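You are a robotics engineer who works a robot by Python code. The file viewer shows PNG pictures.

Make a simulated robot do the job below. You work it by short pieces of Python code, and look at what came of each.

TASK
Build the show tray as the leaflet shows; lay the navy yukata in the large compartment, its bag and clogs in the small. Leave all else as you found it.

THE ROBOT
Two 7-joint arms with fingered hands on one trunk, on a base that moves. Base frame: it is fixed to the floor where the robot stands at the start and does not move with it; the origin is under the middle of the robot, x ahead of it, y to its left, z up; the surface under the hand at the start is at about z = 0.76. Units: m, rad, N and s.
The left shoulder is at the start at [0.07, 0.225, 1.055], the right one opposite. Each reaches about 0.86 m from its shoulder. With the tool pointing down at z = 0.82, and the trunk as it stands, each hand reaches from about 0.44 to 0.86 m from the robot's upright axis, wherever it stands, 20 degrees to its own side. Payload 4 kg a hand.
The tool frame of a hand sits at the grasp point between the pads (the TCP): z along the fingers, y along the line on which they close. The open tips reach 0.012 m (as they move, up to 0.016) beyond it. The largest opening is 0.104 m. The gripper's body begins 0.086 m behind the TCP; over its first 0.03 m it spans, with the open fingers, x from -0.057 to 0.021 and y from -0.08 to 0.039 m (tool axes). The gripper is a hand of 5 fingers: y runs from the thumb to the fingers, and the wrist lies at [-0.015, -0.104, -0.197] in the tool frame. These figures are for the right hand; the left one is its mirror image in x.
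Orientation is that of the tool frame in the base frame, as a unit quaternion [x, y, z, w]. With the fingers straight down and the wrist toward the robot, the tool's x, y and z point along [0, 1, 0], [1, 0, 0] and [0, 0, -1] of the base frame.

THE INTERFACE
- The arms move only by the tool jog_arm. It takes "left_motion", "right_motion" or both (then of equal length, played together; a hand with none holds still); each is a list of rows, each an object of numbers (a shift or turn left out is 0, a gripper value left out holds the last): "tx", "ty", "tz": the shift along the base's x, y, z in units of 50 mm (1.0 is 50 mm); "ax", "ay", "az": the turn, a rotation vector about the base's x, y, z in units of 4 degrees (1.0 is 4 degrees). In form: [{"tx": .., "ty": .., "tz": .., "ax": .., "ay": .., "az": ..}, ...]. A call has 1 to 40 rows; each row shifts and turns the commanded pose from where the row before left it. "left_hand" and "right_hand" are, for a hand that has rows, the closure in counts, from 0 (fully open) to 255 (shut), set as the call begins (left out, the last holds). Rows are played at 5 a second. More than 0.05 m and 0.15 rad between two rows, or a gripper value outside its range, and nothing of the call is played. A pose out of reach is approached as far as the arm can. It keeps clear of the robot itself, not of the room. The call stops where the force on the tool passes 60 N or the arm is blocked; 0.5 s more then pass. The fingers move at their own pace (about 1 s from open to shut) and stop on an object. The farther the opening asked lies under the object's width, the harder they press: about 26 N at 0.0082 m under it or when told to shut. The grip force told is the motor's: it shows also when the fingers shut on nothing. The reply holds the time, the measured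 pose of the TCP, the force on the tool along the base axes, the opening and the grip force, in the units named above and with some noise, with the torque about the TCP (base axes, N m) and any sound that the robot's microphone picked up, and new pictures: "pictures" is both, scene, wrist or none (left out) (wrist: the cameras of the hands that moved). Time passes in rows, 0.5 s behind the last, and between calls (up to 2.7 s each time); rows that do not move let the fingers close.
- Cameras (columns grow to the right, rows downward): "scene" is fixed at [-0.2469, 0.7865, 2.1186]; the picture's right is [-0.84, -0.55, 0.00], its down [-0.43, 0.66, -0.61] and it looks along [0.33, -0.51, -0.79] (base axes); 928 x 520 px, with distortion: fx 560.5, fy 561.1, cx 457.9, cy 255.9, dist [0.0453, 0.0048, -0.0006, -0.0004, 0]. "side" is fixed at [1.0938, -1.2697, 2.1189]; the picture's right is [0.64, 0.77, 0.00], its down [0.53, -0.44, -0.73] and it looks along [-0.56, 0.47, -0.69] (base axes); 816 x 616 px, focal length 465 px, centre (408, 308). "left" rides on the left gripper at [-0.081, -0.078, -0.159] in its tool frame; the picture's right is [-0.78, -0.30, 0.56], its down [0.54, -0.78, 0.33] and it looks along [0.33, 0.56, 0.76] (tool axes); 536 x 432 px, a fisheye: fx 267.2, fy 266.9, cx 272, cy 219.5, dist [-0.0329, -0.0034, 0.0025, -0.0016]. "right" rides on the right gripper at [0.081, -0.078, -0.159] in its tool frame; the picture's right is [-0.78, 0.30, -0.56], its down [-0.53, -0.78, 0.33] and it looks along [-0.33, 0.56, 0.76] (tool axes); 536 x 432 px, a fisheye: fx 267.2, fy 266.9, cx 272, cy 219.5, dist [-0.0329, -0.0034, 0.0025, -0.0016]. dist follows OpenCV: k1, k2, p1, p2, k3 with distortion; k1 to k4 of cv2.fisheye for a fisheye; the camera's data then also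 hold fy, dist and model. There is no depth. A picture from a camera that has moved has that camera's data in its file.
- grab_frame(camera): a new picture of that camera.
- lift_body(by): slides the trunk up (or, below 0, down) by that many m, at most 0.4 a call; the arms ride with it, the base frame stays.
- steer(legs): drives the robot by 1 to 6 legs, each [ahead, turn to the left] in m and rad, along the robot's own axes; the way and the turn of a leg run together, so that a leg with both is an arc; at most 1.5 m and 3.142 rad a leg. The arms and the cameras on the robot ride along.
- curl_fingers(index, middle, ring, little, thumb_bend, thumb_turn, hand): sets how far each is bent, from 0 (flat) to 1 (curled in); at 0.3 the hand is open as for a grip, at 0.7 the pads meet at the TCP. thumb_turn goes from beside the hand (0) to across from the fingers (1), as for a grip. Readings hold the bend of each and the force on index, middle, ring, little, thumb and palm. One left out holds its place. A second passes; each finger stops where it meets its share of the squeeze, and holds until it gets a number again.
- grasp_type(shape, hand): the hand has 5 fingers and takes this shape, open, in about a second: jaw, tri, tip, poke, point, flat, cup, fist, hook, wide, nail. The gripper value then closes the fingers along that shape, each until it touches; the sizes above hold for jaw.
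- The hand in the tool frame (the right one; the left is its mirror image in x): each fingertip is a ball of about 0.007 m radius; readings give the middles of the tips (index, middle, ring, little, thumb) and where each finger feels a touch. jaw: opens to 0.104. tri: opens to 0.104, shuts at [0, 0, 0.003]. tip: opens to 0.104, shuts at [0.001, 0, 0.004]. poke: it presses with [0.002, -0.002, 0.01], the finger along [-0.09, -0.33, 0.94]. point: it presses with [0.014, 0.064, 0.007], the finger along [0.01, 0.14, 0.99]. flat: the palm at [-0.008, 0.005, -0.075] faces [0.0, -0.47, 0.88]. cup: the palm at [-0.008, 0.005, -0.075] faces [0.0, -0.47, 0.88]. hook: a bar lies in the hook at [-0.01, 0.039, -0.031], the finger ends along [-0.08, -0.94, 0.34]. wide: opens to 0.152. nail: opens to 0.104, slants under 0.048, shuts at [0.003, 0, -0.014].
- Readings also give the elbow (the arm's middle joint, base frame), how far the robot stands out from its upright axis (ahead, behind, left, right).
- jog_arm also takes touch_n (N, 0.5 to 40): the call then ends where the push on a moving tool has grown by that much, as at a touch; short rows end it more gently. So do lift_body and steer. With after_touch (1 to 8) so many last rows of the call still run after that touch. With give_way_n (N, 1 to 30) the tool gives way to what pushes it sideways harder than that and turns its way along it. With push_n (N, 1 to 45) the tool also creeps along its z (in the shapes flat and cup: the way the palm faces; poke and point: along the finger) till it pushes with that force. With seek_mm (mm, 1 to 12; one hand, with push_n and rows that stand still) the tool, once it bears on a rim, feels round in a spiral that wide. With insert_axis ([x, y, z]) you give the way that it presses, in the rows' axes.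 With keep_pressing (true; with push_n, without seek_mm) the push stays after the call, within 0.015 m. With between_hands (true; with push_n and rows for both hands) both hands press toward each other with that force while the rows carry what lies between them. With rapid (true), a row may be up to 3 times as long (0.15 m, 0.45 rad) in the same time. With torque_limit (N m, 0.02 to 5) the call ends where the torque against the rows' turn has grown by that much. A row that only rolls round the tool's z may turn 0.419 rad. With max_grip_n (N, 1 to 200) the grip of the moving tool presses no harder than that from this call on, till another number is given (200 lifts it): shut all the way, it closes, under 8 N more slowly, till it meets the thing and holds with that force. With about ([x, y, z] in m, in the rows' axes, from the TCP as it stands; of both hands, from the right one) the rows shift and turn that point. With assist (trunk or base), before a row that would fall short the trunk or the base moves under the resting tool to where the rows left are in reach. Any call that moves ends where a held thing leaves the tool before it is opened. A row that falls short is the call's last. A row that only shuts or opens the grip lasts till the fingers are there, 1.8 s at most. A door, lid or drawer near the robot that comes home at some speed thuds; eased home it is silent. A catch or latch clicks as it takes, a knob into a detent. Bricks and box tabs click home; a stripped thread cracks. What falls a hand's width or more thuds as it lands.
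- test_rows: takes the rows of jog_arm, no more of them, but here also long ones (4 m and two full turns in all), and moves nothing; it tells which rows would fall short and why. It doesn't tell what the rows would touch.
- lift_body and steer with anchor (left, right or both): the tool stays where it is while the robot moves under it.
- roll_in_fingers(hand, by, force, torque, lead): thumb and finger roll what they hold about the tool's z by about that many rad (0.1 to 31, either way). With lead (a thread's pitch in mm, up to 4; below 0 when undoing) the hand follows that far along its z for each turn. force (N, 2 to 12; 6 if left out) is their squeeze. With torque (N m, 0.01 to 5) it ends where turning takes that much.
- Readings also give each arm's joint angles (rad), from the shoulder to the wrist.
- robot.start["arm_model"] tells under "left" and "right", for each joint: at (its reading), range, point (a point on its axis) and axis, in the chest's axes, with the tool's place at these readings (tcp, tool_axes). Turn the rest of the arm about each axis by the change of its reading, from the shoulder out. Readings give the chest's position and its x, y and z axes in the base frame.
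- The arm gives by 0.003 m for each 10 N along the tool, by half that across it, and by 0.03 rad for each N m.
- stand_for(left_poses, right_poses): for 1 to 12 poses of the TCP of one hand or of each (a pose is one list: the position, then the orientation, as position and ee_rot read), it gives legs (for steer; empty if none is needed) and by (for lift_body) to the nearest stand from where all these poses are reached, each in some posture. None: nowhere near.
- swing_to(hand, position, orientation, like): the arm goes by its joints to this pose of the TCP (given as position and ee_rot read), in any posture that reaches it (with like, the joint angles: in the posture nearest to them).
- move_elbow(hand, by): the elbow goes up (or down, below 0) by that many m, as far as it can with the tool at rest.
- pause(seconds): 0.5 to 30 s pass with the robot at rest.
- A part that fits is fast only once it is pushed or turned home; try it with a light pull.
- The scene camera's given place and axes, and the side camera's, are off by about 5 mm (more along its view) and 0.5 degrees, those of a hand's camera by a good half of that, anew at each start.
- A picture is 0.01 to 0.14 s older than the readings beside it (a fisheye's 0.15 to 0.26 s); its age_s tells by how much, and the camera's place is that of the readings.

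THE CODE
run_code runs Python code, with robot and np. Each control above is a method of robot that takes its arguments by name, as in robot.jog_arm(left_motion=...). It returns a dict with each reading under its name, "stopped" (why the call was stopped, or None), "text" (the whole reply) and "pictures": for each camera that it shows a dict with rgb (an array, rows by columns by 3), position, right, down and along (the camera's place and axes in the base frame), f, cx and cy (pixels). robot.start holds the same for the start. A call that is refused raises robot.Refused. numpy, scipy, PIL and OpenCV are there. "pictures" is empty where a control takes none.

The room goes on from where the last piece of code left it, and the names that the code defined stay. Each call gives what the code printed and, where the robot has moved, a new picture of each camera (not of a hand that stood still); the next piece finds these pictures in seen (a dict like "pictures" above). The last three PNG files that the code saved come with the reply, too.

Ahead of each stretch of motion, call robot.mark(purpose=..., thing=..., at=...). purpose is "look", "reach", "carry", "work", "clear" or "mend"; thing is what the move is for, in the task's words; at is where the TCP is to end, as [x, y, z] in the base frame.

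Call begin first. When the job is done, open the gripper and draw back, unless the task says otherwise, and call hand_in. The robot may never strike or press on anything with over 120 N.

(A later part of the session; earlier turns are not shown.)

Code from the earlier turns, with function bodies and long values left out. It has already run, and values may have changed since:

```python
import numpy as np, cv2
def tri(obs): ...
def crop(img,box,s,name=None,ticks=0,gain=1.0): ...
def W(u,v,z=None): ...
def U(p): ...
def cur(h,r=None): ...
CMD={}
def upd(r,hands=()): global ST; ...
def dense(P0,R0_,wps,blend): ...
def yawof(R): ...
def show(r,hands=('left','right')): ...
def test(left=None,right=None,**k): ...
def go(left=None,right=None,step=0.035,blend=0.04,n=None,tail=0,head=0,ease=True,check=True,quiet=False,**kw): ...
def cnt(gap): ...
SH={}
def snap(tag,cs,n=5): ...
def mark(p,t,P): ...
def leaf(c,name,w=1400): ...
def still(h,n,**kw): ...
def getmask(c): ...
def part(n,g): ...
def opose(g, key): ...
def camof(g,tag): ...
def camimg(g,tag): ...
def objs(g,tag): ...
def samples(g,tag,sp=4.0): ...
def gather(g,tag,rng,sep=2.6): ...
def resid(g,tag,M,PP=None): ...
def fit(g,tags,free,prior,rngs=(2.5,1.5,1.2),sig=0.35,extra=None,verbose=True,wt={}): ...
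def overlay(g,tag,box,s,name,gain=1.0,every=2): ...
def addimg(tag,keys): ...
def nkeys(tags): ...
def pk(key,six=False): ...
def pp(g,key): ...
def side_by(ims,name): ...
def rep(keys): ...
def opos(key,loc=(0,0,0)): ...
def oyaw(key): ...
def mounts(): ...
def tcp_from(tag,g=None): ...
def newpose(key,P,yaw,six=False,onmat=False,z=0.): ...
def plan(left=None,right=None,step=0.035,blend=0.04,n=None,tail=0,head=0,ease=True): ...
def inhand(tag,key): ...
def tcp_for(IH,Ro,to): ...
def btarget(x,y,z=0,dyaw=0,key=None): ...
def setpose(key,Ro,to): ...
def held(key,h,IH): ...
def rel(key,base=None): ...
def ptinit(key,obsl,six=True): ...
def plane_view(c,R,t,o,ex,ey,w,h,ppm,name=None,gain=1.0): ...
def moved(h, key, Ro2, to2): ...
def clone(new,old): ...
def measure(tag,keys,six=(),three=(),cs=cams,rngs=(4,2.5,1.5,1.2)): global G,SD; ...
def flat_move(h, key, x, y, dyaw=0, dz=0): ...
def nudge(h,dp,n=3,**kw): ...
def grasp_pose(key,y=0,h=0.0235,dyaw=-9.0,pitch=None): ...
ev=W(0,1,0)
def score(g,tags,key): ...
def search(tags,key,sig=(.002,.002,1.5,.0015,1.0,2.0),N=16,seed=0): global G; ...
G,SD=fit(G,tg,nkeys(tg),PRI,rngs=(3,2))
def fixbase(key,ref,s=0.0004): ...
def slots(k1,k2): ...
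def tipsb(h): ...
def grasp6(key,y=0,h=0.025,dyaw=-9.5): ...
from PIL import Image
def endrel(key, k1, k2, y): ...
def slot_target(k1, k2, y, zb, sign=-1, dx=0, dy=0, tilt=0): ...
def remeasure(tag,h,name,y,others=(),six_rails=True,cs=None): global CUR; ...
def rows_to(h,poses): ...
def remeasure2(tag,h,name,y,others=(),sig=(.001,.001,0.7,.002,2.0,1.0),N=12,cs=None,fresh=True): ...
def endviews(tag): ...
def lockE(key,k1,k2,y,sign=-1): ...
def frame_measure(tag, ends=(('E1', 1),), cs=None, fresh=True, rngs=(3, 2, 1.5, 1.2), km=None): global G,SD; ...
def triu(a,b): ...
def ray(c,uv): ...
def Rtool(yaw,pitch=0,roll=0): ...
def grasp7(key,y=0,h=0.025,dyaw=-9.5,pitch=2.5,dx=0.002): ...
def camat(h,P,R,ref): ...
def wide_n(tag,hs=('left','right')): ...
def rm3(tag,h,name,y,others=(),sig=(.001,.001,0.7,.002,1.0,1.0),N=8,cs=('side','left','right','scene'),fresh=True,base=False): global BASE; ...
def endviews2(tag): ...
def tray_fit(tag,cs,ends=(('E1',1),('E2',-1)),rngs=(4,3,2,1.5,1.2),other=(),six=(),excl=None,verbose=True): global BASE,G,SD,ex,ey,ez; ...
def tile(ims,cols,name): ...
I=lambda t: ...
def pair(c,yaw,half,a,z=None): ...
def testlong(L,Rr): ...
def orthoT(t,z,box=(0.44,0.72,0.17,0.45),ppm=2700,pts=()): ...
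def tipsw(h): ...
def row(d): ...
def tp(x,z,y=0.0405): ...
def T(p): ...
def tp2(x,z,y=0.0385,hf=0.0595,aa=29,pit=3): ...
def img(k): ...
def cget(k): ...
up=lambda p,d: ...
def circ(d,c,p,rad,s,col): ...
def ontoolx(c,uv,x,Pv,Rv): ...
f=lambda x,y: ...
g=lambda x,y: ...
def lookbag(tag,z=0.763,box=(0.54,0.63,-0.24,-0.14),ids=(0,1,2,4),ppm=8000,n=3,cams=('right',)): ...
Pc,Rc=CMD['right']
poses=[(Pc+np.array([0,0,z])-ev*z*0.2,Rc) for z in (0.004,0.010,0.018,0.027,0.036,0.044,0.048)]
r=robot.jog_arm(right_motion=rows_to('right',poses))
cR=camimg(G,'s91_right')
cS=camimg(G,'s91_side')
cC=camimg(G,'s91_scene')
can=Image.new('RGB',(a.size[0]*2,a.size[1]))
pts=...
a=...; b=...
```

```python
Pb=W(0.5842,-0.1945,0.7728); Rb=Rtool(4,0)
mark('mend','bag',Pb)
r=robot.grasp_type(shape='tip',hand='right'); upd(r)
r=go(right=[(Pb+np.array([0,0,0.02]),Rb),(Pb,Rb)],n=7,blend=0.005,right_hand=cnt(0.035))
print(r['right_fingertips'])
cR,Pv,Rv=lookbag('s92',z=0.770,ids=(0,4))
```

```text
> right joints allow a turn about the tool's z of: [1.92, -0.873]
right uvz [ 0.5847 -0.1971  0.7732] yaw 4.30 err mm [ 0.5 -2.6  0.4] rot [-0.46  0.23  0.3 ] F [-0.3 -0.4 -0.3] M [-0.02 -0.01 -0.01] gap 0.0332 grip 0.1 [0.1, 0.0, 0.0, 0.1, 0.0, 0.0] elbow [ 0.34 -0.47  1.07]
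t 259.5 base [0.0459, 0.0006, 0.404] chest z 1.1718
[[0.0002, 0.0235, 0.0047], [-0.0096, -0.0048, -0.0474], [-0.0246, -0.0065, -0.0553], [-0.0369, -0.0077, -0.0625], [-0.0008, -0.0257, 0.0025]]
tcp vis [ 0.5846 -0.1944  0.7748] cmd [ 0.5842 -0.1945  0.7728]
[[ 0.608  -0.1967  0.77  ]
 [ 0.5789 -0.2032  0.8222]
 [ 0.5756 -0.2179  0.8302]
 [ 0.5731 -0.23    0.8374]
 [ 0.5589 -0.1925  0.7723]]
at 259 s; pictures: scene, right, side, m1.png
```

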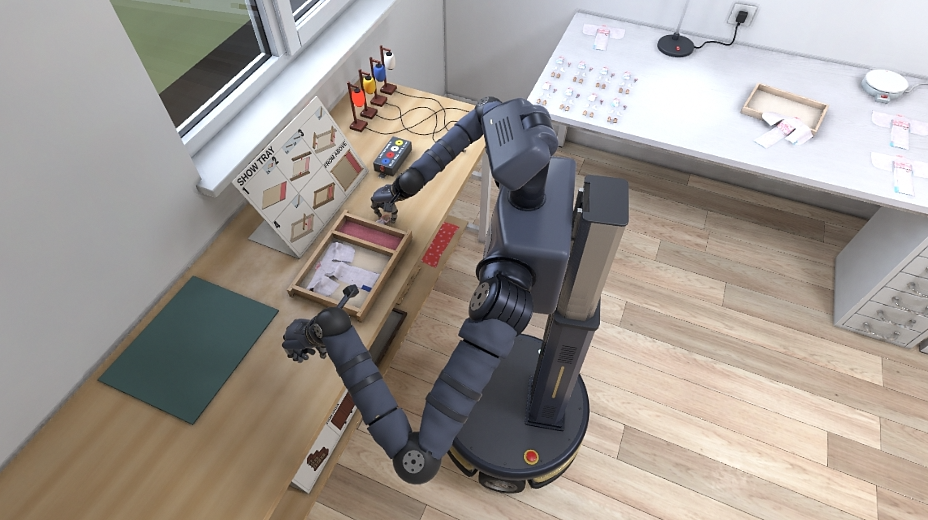

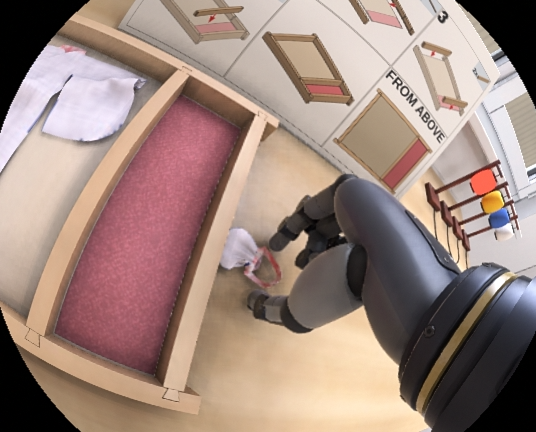

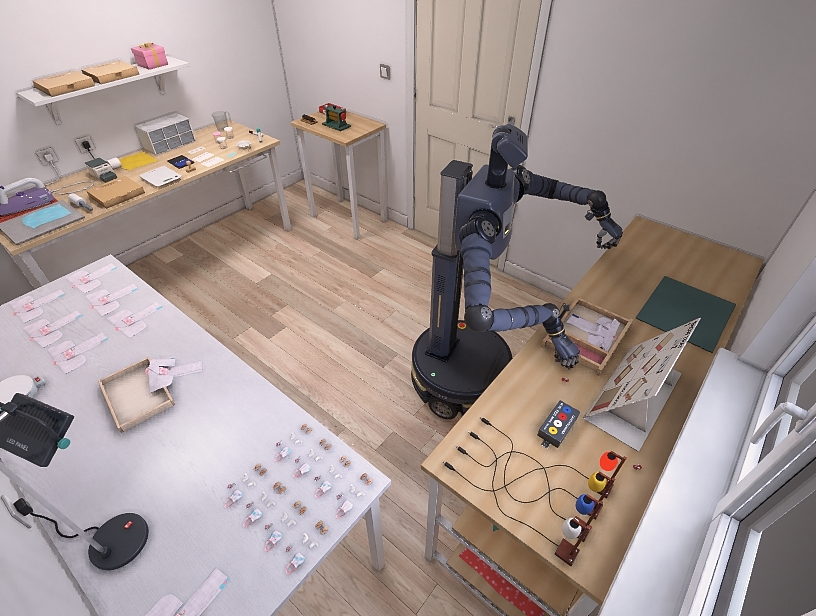

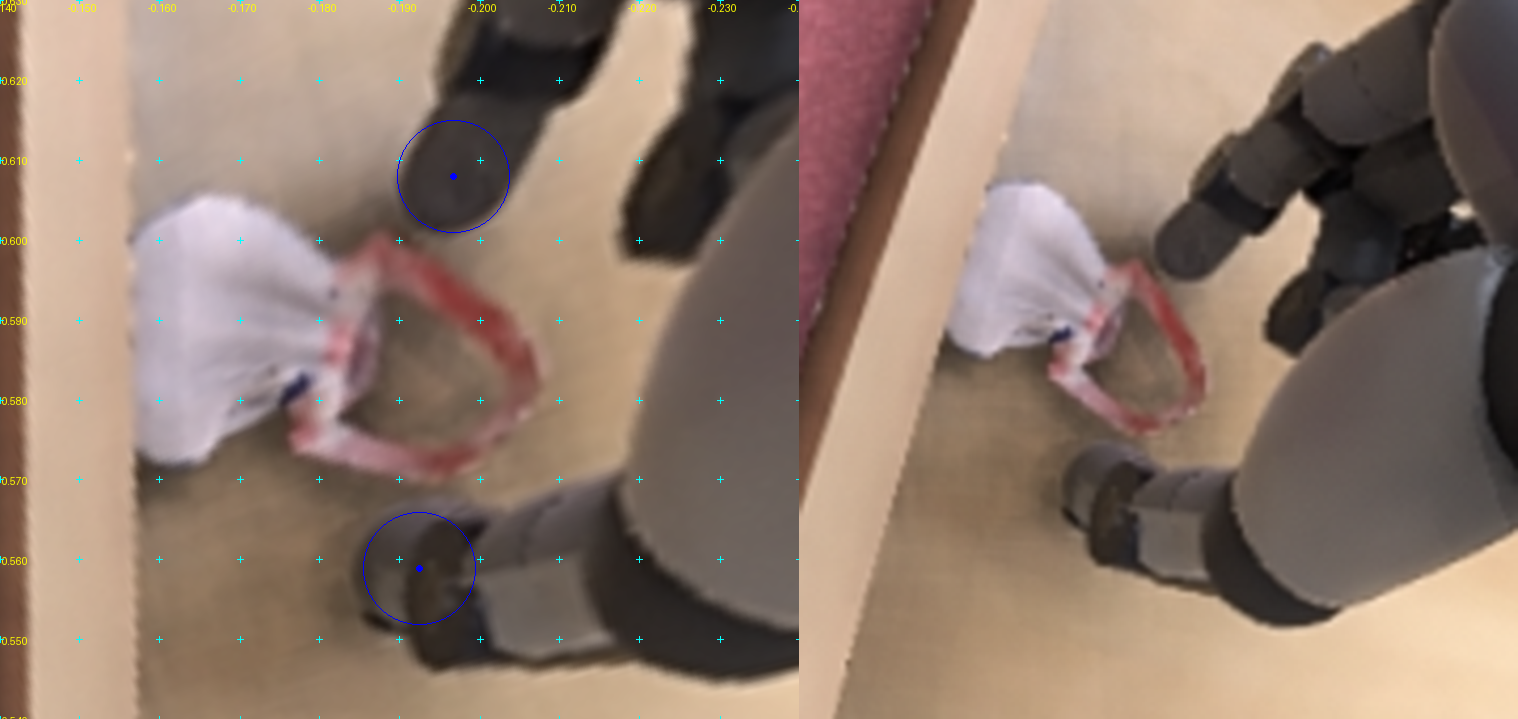

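```python
Pc,Rc=CMD['right']
P2=Pc-ev*0.002+np.array([0,0,-0.0003]); poses=[(P2,Rtool(4,3))]*3
r=robot.jog_arm(right_motion=rows_to('right',poses),right_hand=cnt(0.005),max_grip_n=6); CMD['right']=poses[-1]; upd(r); print(r['stopped']); show(r,['right']); print(r['right_fingertips'])
cR,Pv,Rv=lookbag('s93',z=0.770,ids=(0,4),n=4)
snap('s94',['right','scene','side'],3)
crop(SH['s94_right']['rgb'],(215,225,305,305),12,'m2.png',5); print(SH['s94_right']['st']['right_fingertips'])
```

```text
None
  > right joints allow a turn about the tool's z of: [1.745, -0.873]
right uvz [ 0.5847 -0.1993  0.7723] yaw 4.30 err mm [ 0.5 -2.8 -0.2] rot [-0.26  0.12  0.29] F [-0.3  0.6 -0.4] M [ 0.   -0.03  0.03] gap 0.008 grip 6.0 [0.0, 0.0, 0.0, 0.1, 0.0, 0.0] elbow [ 0.34 -0.47  1.06]
t 260.5 base [0.0459, 0.0006, 0.404] chest z 1.1718
[[0.0007, 0.0075, 0.0028], [-0.0091, -0.0043, -0.0496], [-0.0251, -0.0063, -0.0591], [-0.0353, -0.0077, -0.064], [0.001, -0.007, 0.0018]]
tcp vis [ 0.5851 -0.1978  0.7744] cmd [ 0.5842 -0.1965  0.7725]
[[ 0.5928 -0.198   0.772 ]
 [ 0.5774 -0.206   0.8238]
 [ 0.5733 -0.2216  0.8332]
 [ 0.5706 -0.2315  0.8381]
 [ 0.5784 -0.1961  0.7722]]
[[0.0007, 0.0075, 0.0028], [-0.0091, -0.0043, -0.0496], [-0.0251, -0.0063, -0.0591], [-0.0353, -0.0077, -0.064], [0.001, -0.007, 0.0018]]
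at 260 s; pictures: scene, right, side, m1.png, m2.png
```

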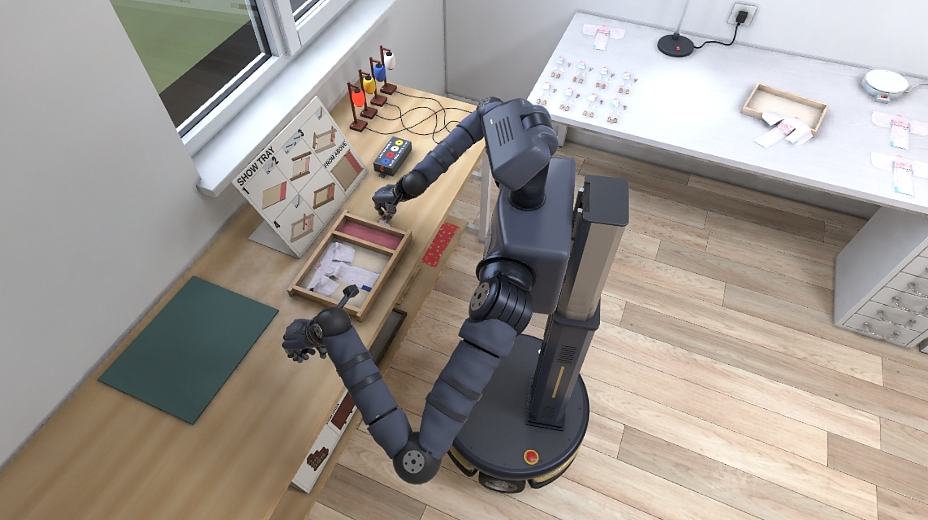

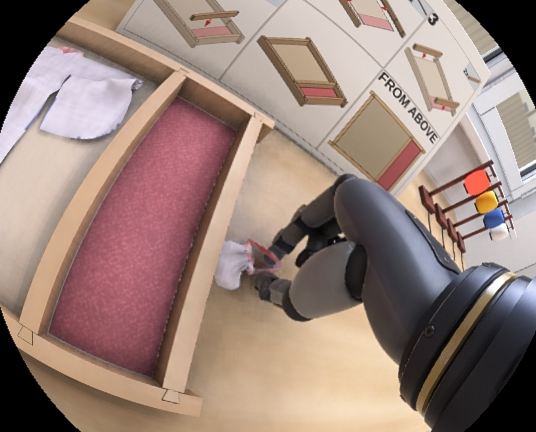

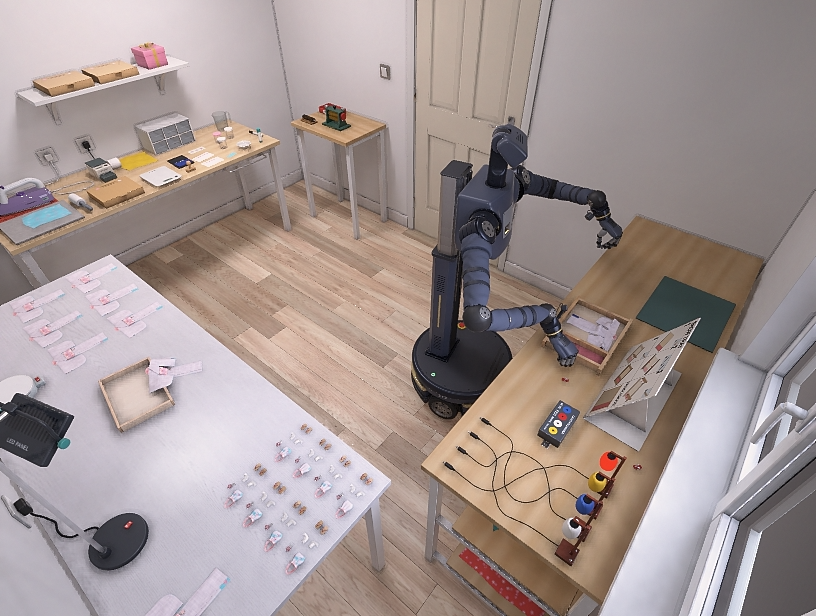

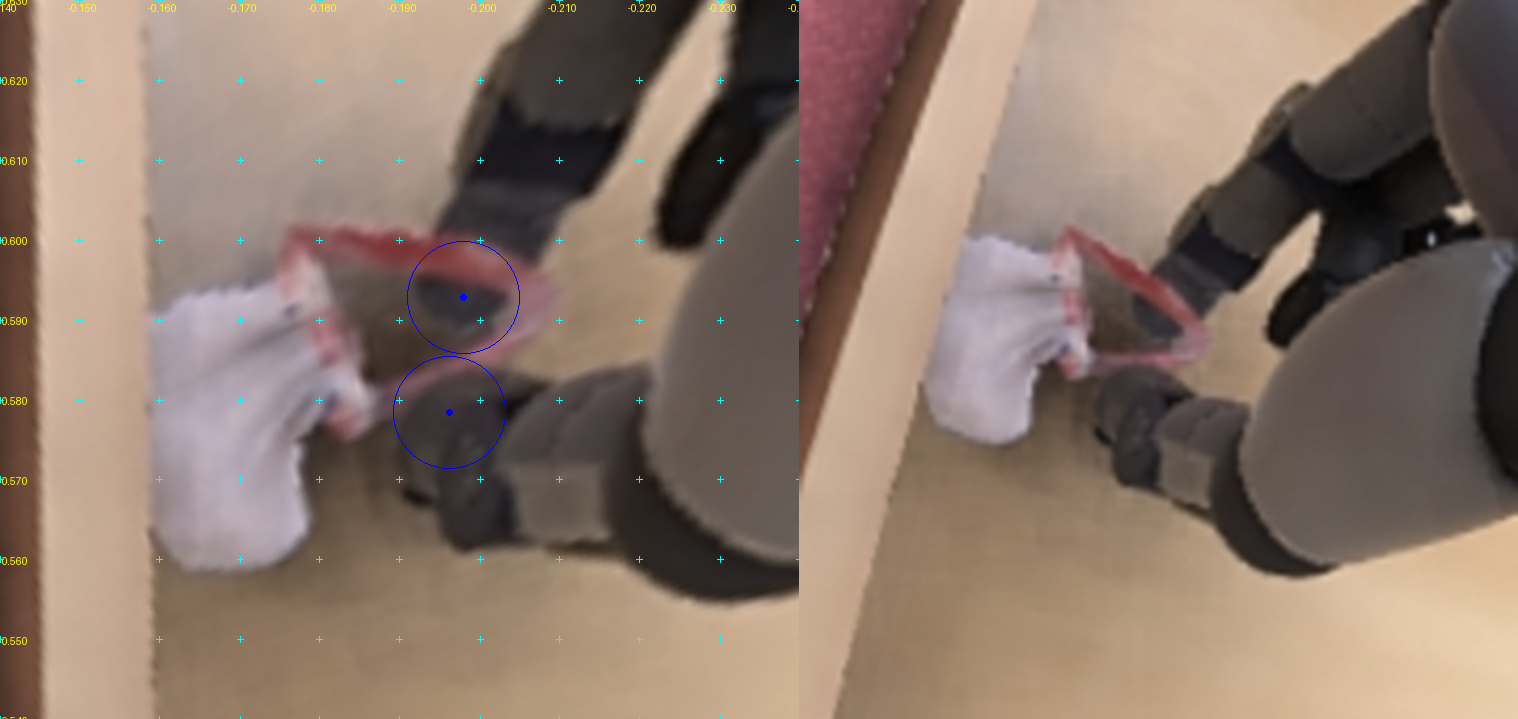

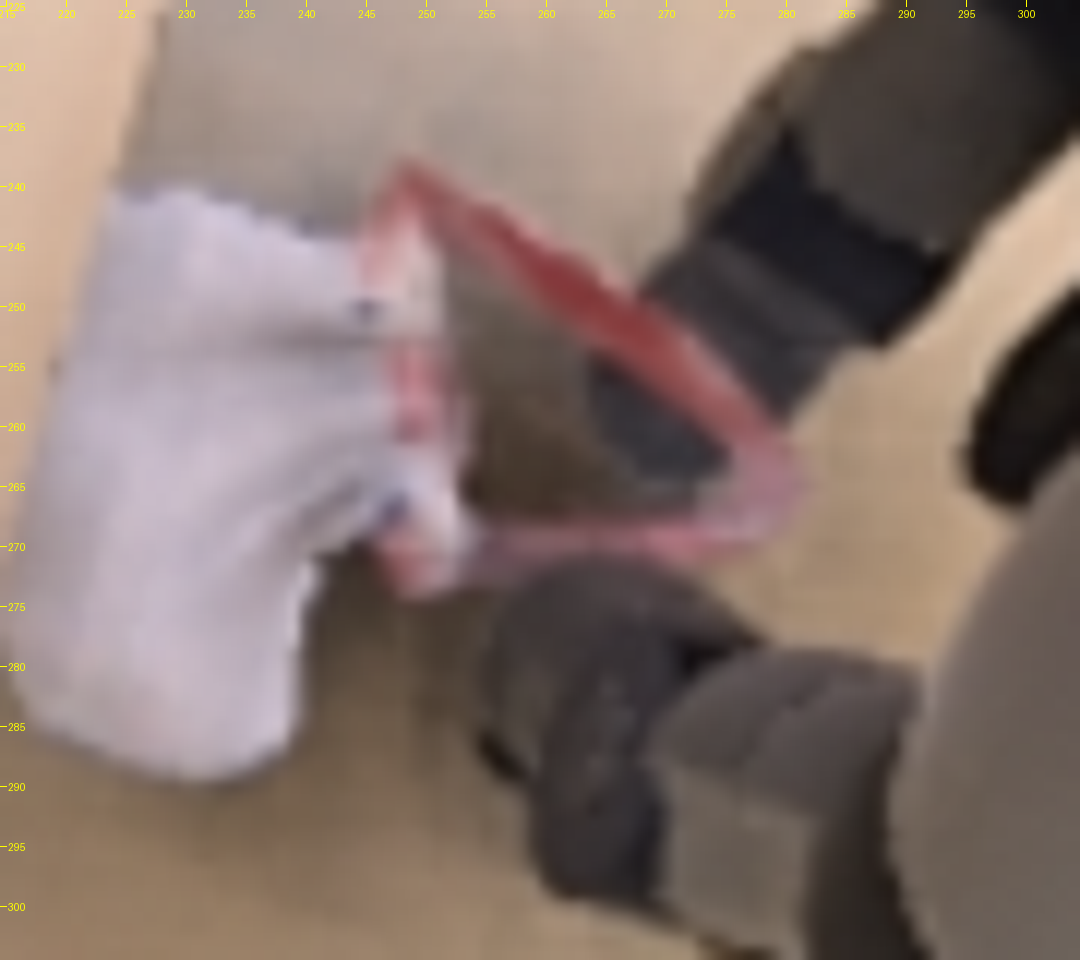

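```python
Pc,Rc=CMD['right']
mark('carry','bag',Pc+np.array([0,0,0.05]))
poses=[(Pc+np.array([0,0,z])-ev*z*0.1,Rc) for z in (0.003,0.008,0.015,0.023,0.031,0.039,0.046,0.05)]
r=robot.jog_arm(right_motion=rows_to('right',poses)); CMD['right']=poses[-1]; upd(r); print(r['stopped']); show(r,['right']); print(r['right_fingertips'])
cR,Pv,Rv=lookbag('s95',z=0.81,ids=(0,4),cams=('right','scene','side'))
a=img('s95_side').crop((530,310,610,400)).resize((800,900),Image.LANCZOS); b=img('s95_scene').crop((345,160,425,250)).resize((800,900),Image.LANCZOS)
can=Image.new('RGB',(1600,900)); can.paste(a,(0,0)); can.paste(b,(800,0)); can.save('m2.png')
```

```text
None
  > right joints allow a turn about the tool's z of: [1.745, -4.014]
right uvz [ 0.5855 -0.203   0.8238] yaw 4.30 err mm [ 1.3 -1.5  1.3] rot [-0.26  0.12  0.29] F [0.1 0.1 0.2] M [ 0.01  0.01 -0.01] gap 0.0059 grip 1.5 [0.1, 0.0, 0.0, 0.0, 0.1, 0.0] elbow [ 0.34 -0.48  1.09]
t 262.6 base [0.0459, 0.0006, 0.404] chest z 1.1697
[[0.0007, 0.0075, 0.0028], [-0.0087, -0.0044, -0.0524], [-0.0246, -0.0065, -0.0591], [-0.0375, -0.0078, -0.065], [-0.0007, -0.0068, 0.0011]]
tcp vis [ 0.5843 -0.2021  0.8255] cmd [ 0.5842 -0.2015  0.8225]
[[ 0.5919 -0.2022  0.8231]
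 [ 0.5764 -0.2098  0.8777]
 [ 0.5723 -0.2253  0.8843]
 [ 0.5694 -0.238   0.8902]
 [ 0.5775 -0.2021  0.8241]]
at 263 s; pictures: scene, right, side, m1.png, m2.png
```

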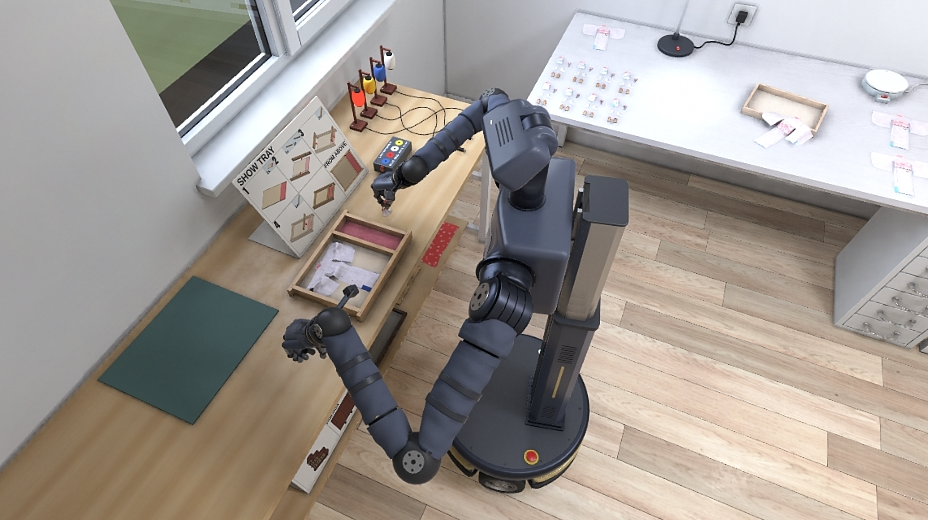

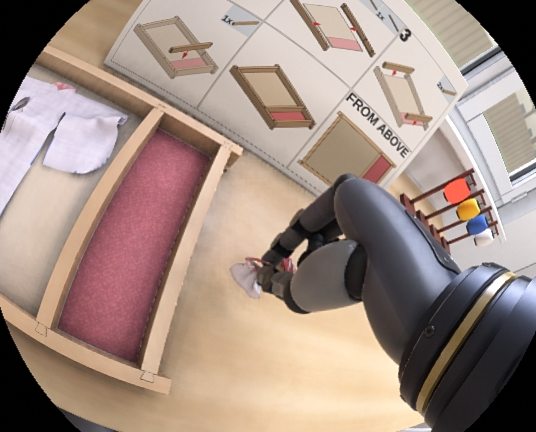

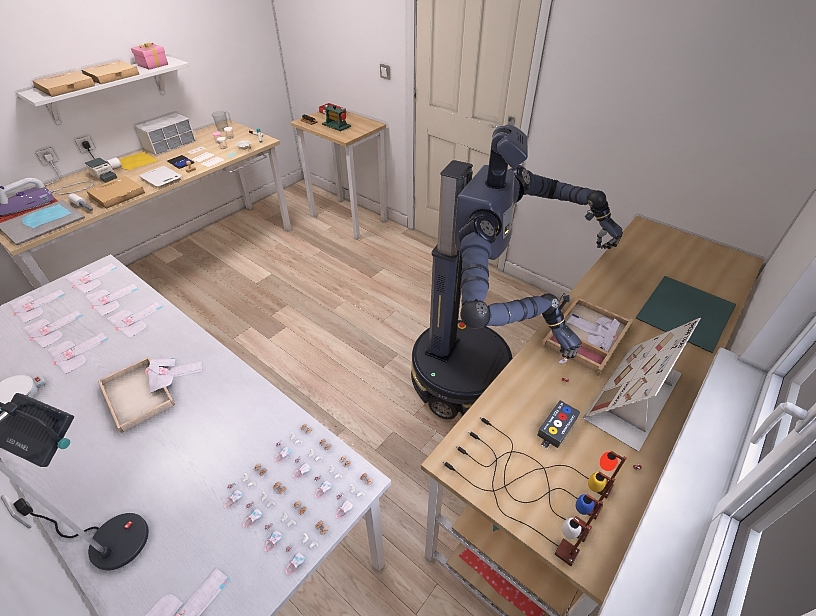

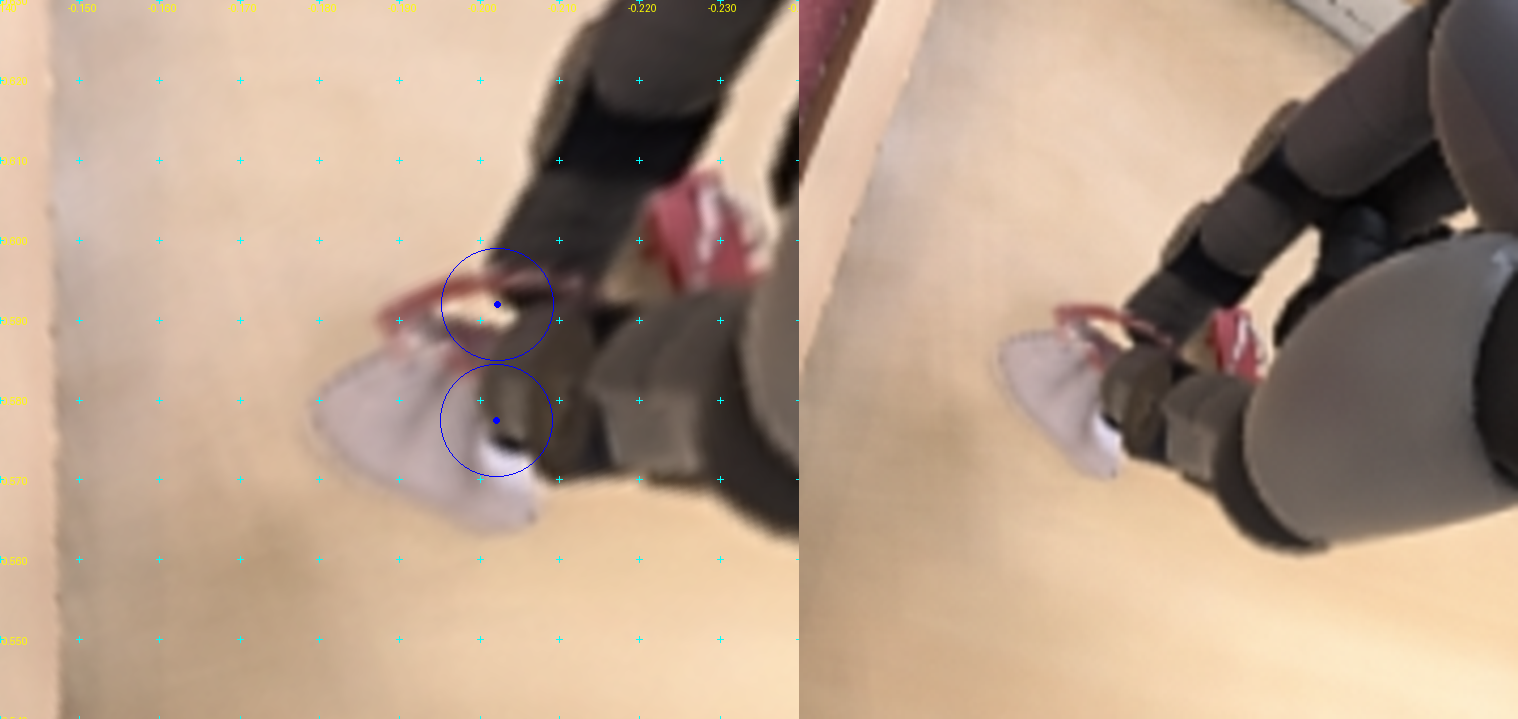

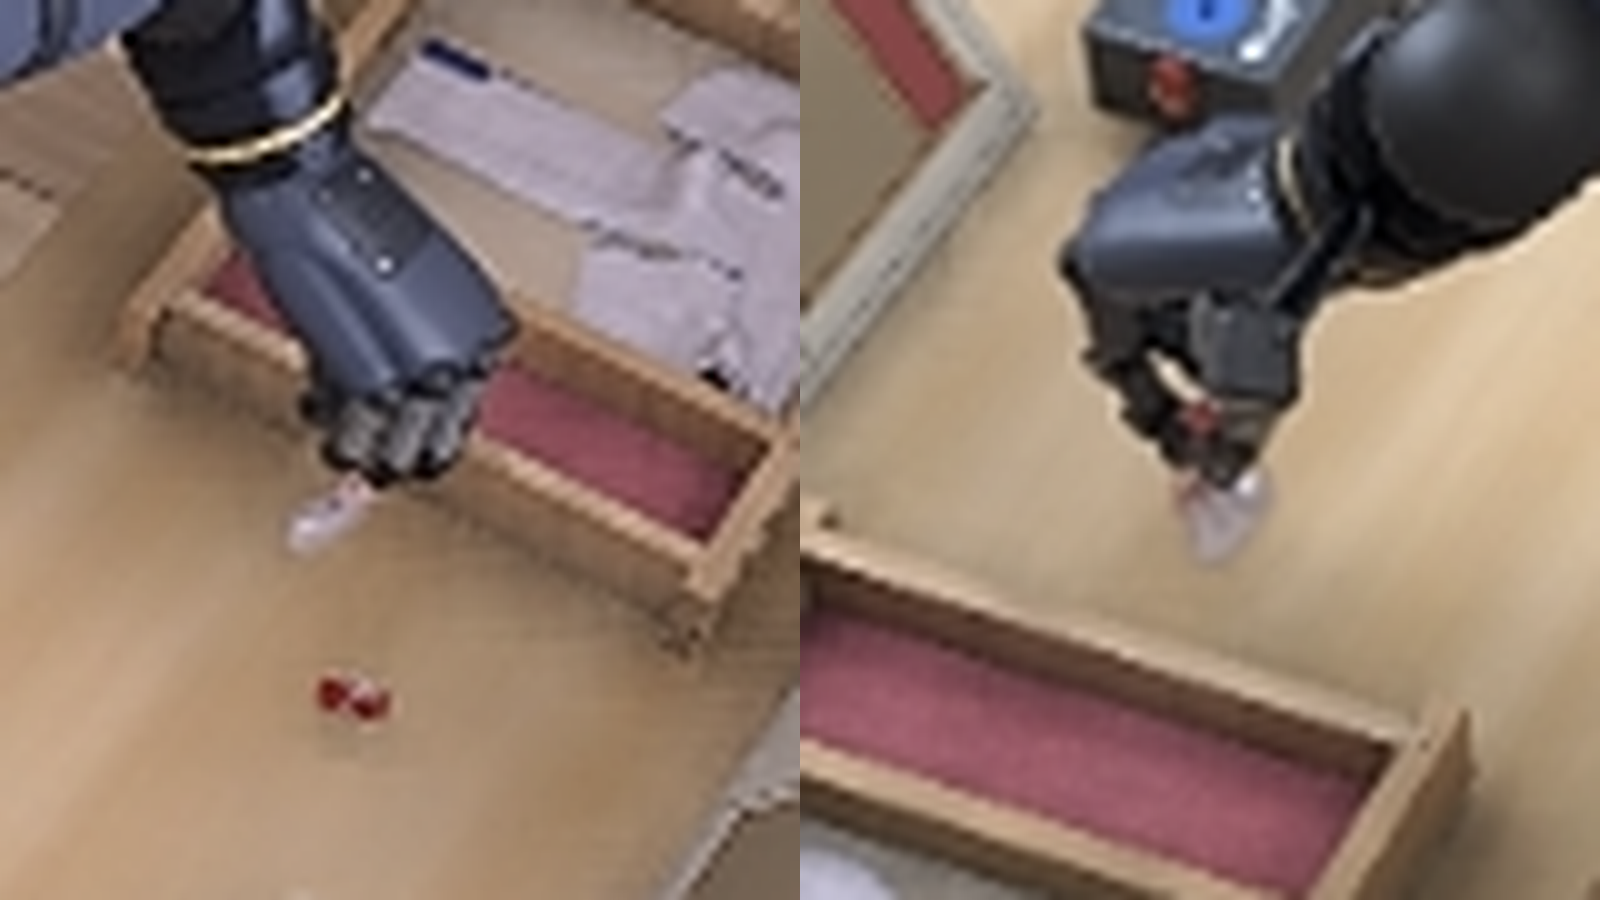

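```python
snap('s96',['right','scene','side'],3); addimg('s96_right',['mat@0'])
cR=camimg(G,'s96_right'); cS=camimg(G,'s96_side'); cC=camimg(G,'s96_scene')
st=SH['s96_right']['st']; print(st['right_finger_gap'],st['right_gripper_force'],st['time'])
a=crop(SH['s95_right']['rgb'],(220,235,300,305),10,None,5); b=crop(SH['s96_right']['rgb'],(220,235,300,305),10,None,5)
can=Image.new('RGB',(a.size[0]*2,a.size[1])); can.paste(a,(0,0)); can.paste(b,(a.size[0],0)); can.save('m1.png')
a=crop(SH['s96_side']['rgb'],(552,346,580,374),28,None,2); b=crop(SH['s96_scene']['rgb'],(372,196,400,224),28,None,2)
can=Image.new('RGB',(a.size[0]*2,a.size[1])); can.paste(a,(0,0)); can.paste(b,(a.size[0],0)); can.save('m2.png')
for k,(a,b,c) in {'left corner':((231,269),(386,216),(560.5,360.5)),'right corner':((257,297),(391.5,209),(559.5,364.5))}.items():
    p,res=tri([(cR,a),(cC,b),(cS,c)]); print(k,U(p).round(4),np.round(res,1).tolist())
```

```text
0.0059 1.5 262.6
left corner [ 0.5803 -0.194   0.7797] [[0.8, 11.2], [-0.1, 0.0], [2.6, 0.1]]
right corner [ 0.5764 -0.2228  0.7821] [[3.0, -1.6], [-0.5, 0.8], [-0.7, -0.2]]
at 264 s; pictures: m1.png, m2.png
```

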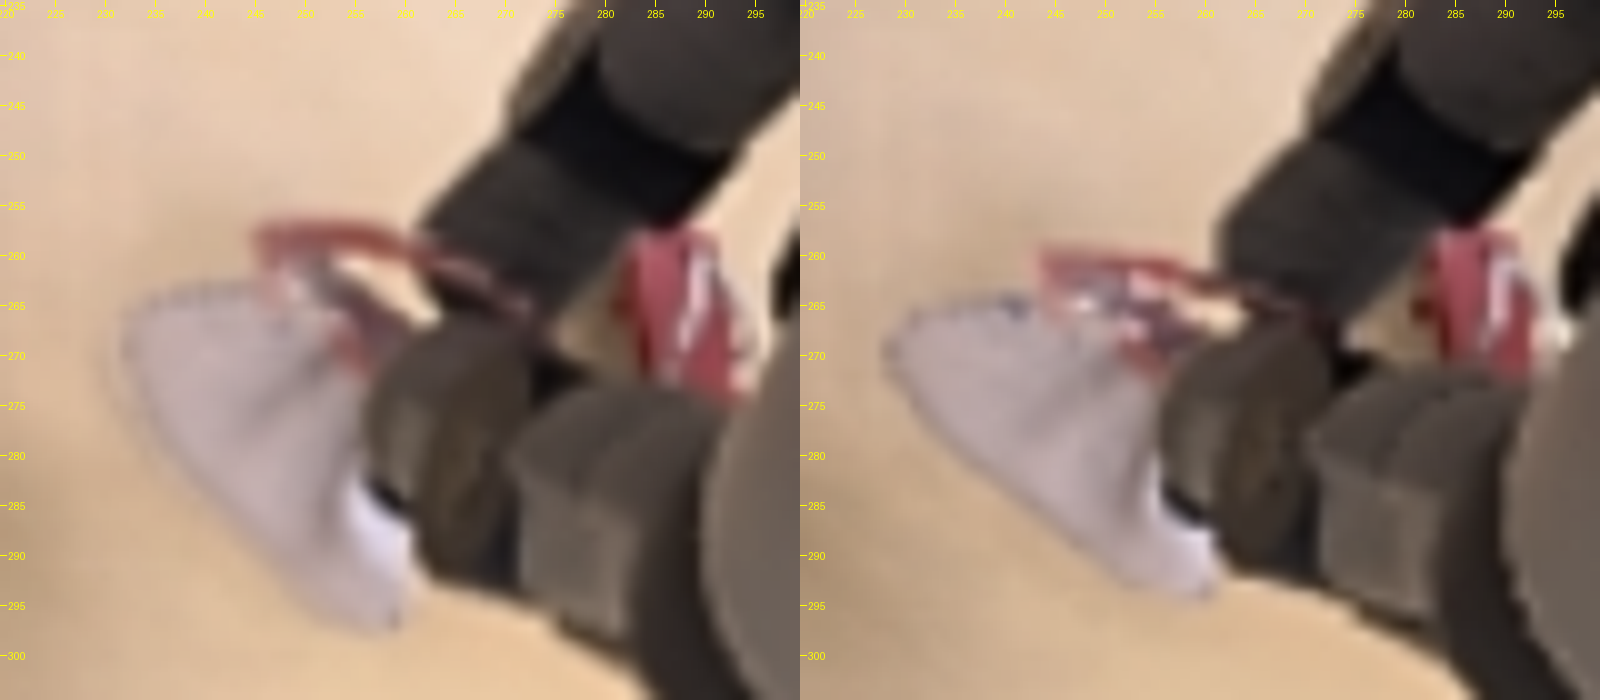

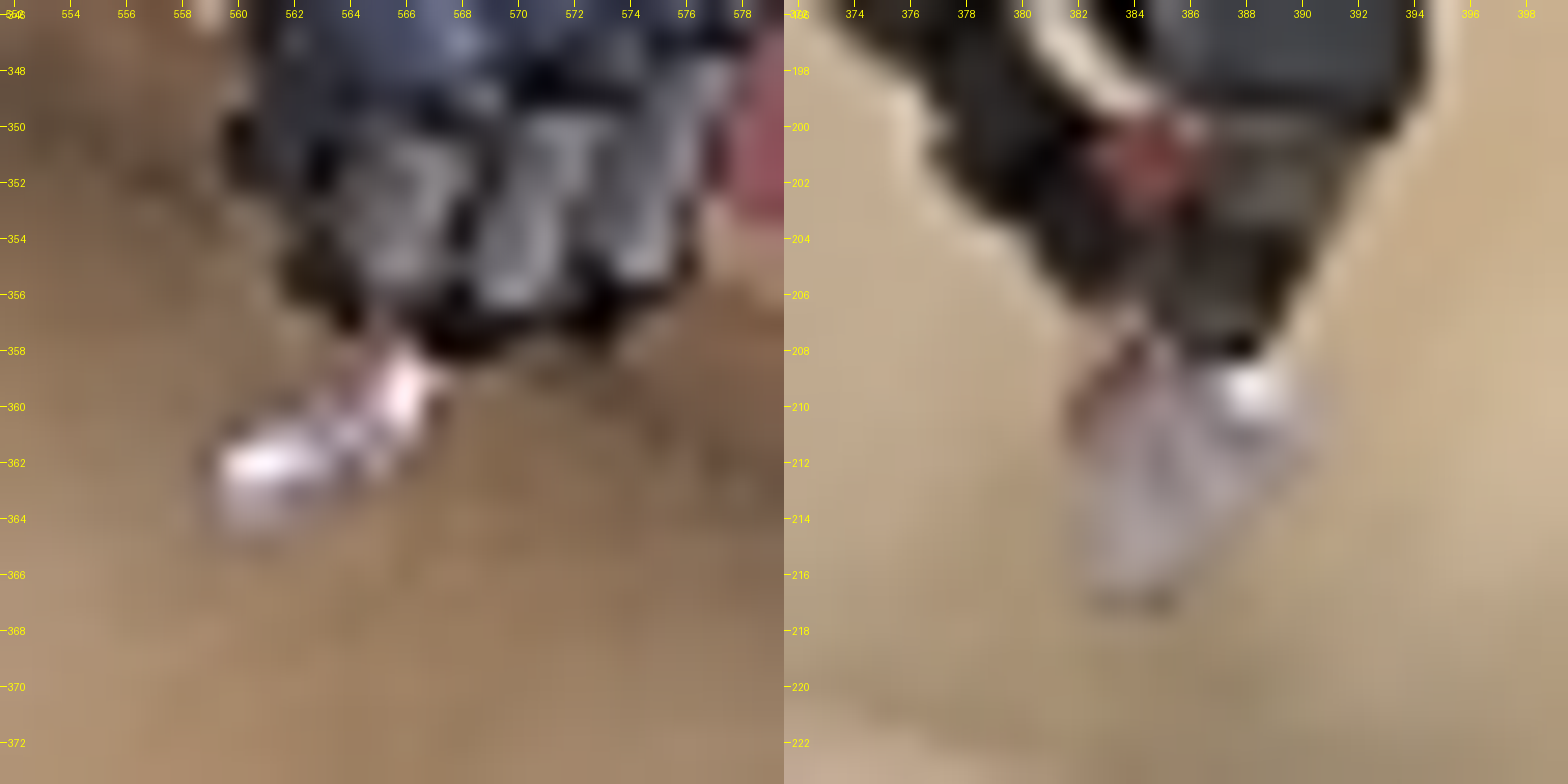

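```python
Pc,Rc=CMD['right']
def tpt(x,y,z):
    p=btarget(x,y)[1].copy(); p[2]=z; return p
Ry=Rtool(20,3)
end=tpt(-0.032,-0.109,0.790)
mark('carry','bag',end)
way=[(Pc+np.array([0,0,0.036]),Rtool(6,3)),(tpt(-0.068,-0.108,0.858),Ry),(tpt(-0.068,-0.108,0.820),Ry),(tpt(-0.05,-0.1085,0.803),Ry),(end,Ry)]
r=go(right=way,n=20,blend=0.012,right_hand=255,max_grip_n=6)
snap('s97',['right','scene','side'],3)
img('s97_right').crop((130,130,400,400)).resize((1080,1080),Image.LANCZOS).save('m2.png'); print(r['right_fingertips'])
```

```text
> right joints allow a turn about the tool's z of: [1.745, -0.873]
right uvz [ 0.5584 -0.1052  0.7896] yaw 20.05 err mm [-0.8 -2.9 -0.4] rot [-0.28 -0.21  0.04] F [-0.2 -0.6 -0.4] M [-0.01 -0.02  0.02] gap 0.0004 grip 5.8 [0.0, 0.0, 0.1, 0.0, 0.1, 0.0] elbow [ 0.37 -0.43  1.04]
t 268.8 base [0.0459, 0.0006, 0.404] chest z 1.1729
[[0.002, 0.0044, 0.0031], [-0.0081, -0.0017, -0.0585], [-0.0245, -0.0046, -0.0656], [-0.0373, -0.0054, -0.0696], [-0.0002, -0.0038, 0.002]]
at 269 s; pictures: scene, right, side, m2.png
```

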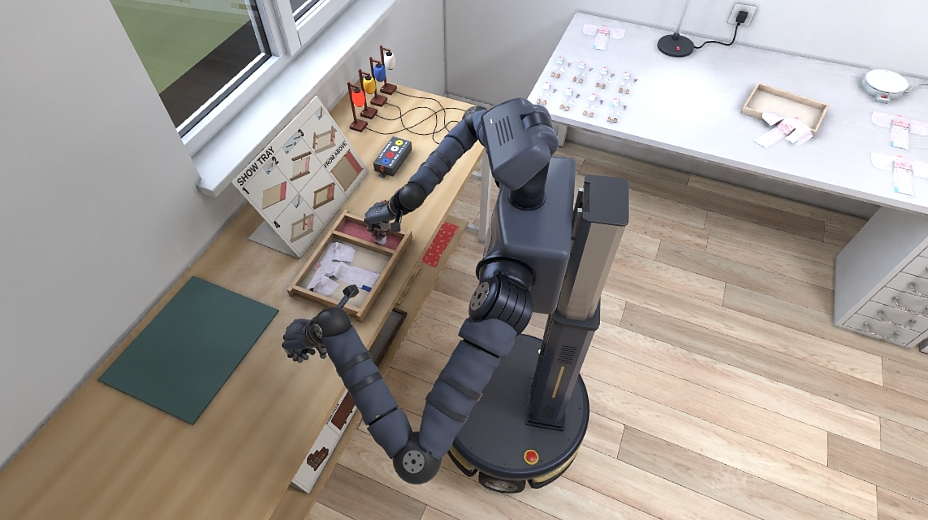

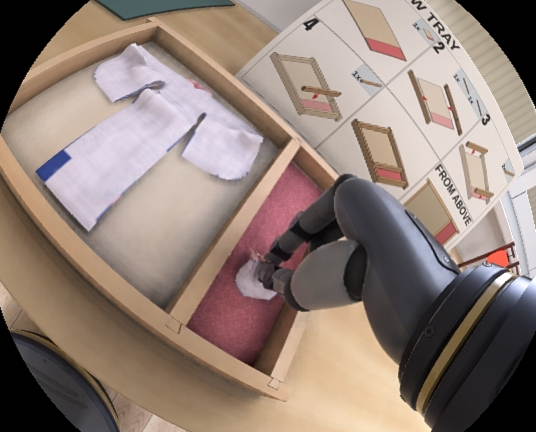

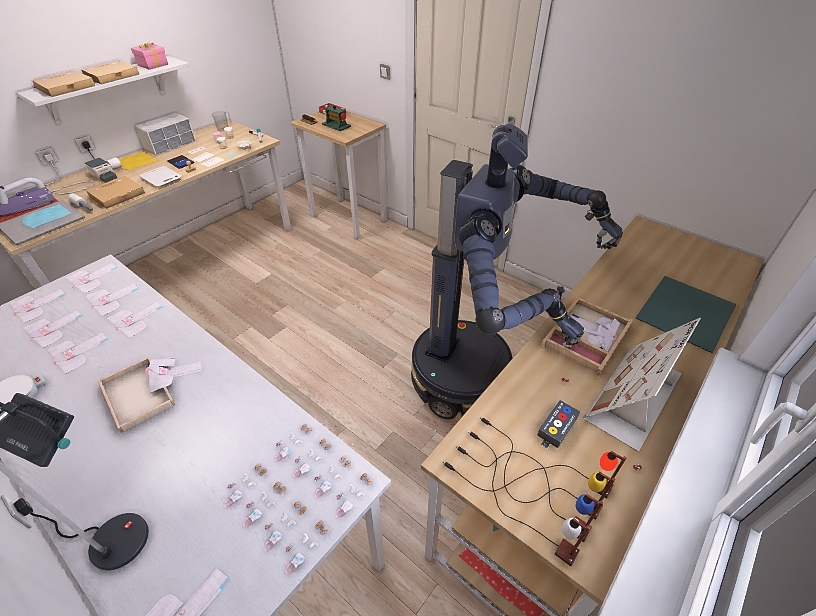

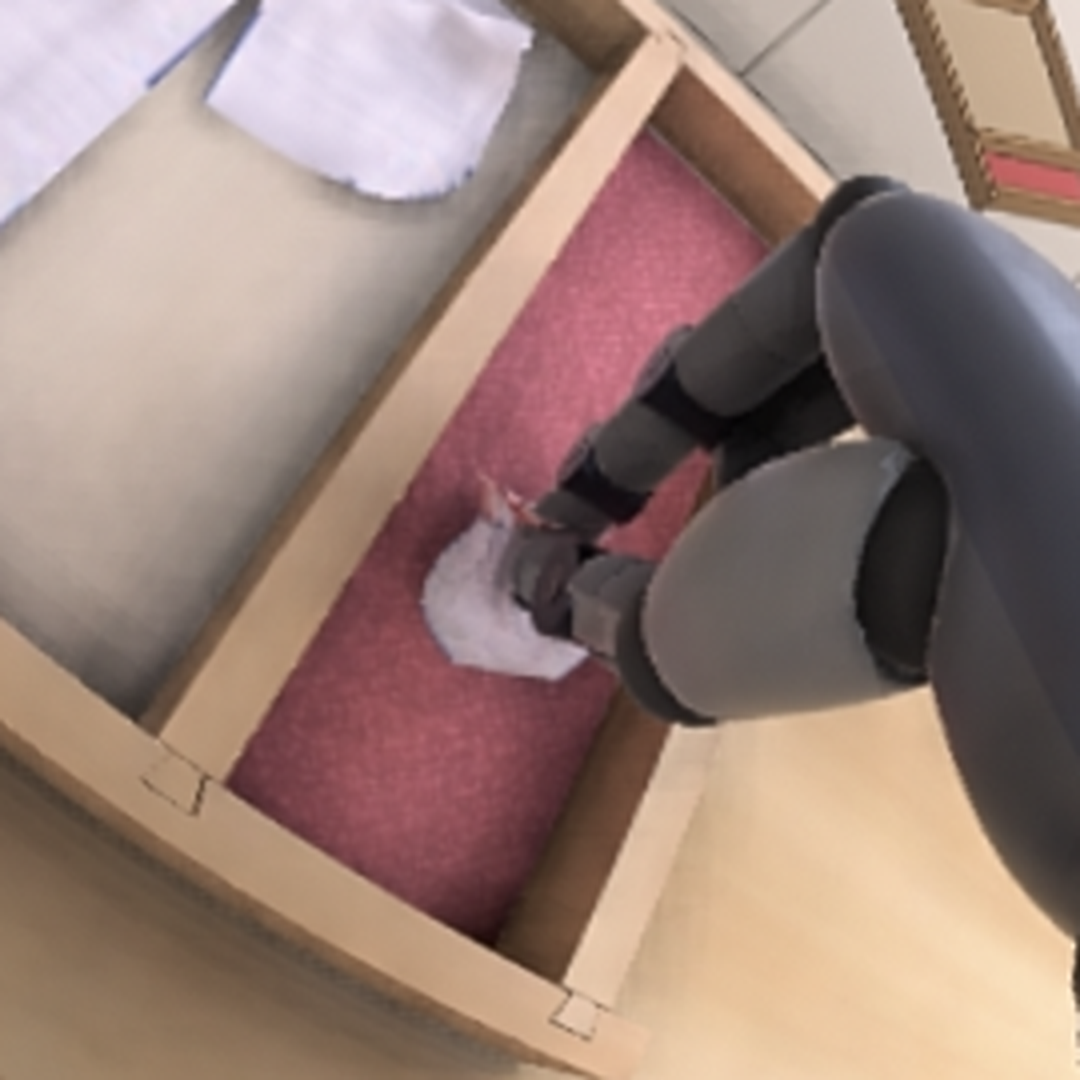

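```python
end=tpt(-0.015,-0.109,0.7855)
mark('carry','bag',end)
r=go(right=[(end,Ry)],n=3)
mark('clear','bag',end+np.array([0,0,0.05]))
Pc,Rc=CMD['right']
poses=[(Pc,Rc)]*2+[(Pc+np.array([0,0,z]),Rc) for z in (0.006,0.018,0.032,0.044,0.05)]
r=robot.jog_arm(right_motion=rows_to('right',poses),right_hand=cnt(0.028),max_grip_n=200); CMD['right']=poses[-1]; upd(r); print(r['stopped']); show(r,['right'])
if r['stopped']: CMD['right']=(cur('right')[0],Rc)
snap('s98',['right','scene','side'],3)
img('s98_right').crop((130,130,400,400)).resize((1080,1080),Image.LANCZOS).save('m2.png')
```

```text
> right joints allow a turn about the tool's z of: [1.92, -0.873]
right uvz [ 0.5762 -0.1047  0.7853] yaw 20.05 err mm [-0.1 -2.6 -0.2] rot [-0.28 -0.21  0.04] F [-0.6 -0.5  0.8] M [-0.01  0.02 -0.03] gap 0.0004 grip 6.2 [0.0, 0.1, 0.0, 0.1, 0.0, 0.0] elbow [ 0.37 -0.43  1.04]
t 269.9 base [0.0459, 0.0006, 0.404] chest z 1.1729
None
  > right joints allow a turn about the tool's z of: [1.745, -4.014]
right uvz [ 0.5748 -0.1042  0.8373] yaw 20.05 err mm [-1.4 -2.2  1.8] rot [-0.28 -0.21  0.04] F [-0.   0.4 -0.4] M [ 0.02 -0.01  0.  ] gap 0.0306 grip 0.1 [0.1, 0.0, 0.0, 0.1, 0.0, 0.0] elbow [ 0.38 -0.44  1.06]
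t 272.3 base [0.0459, 0.0006, 0.404] chest z 1.1729
at 272 s; pictures: scene, right, side, m2.png
```

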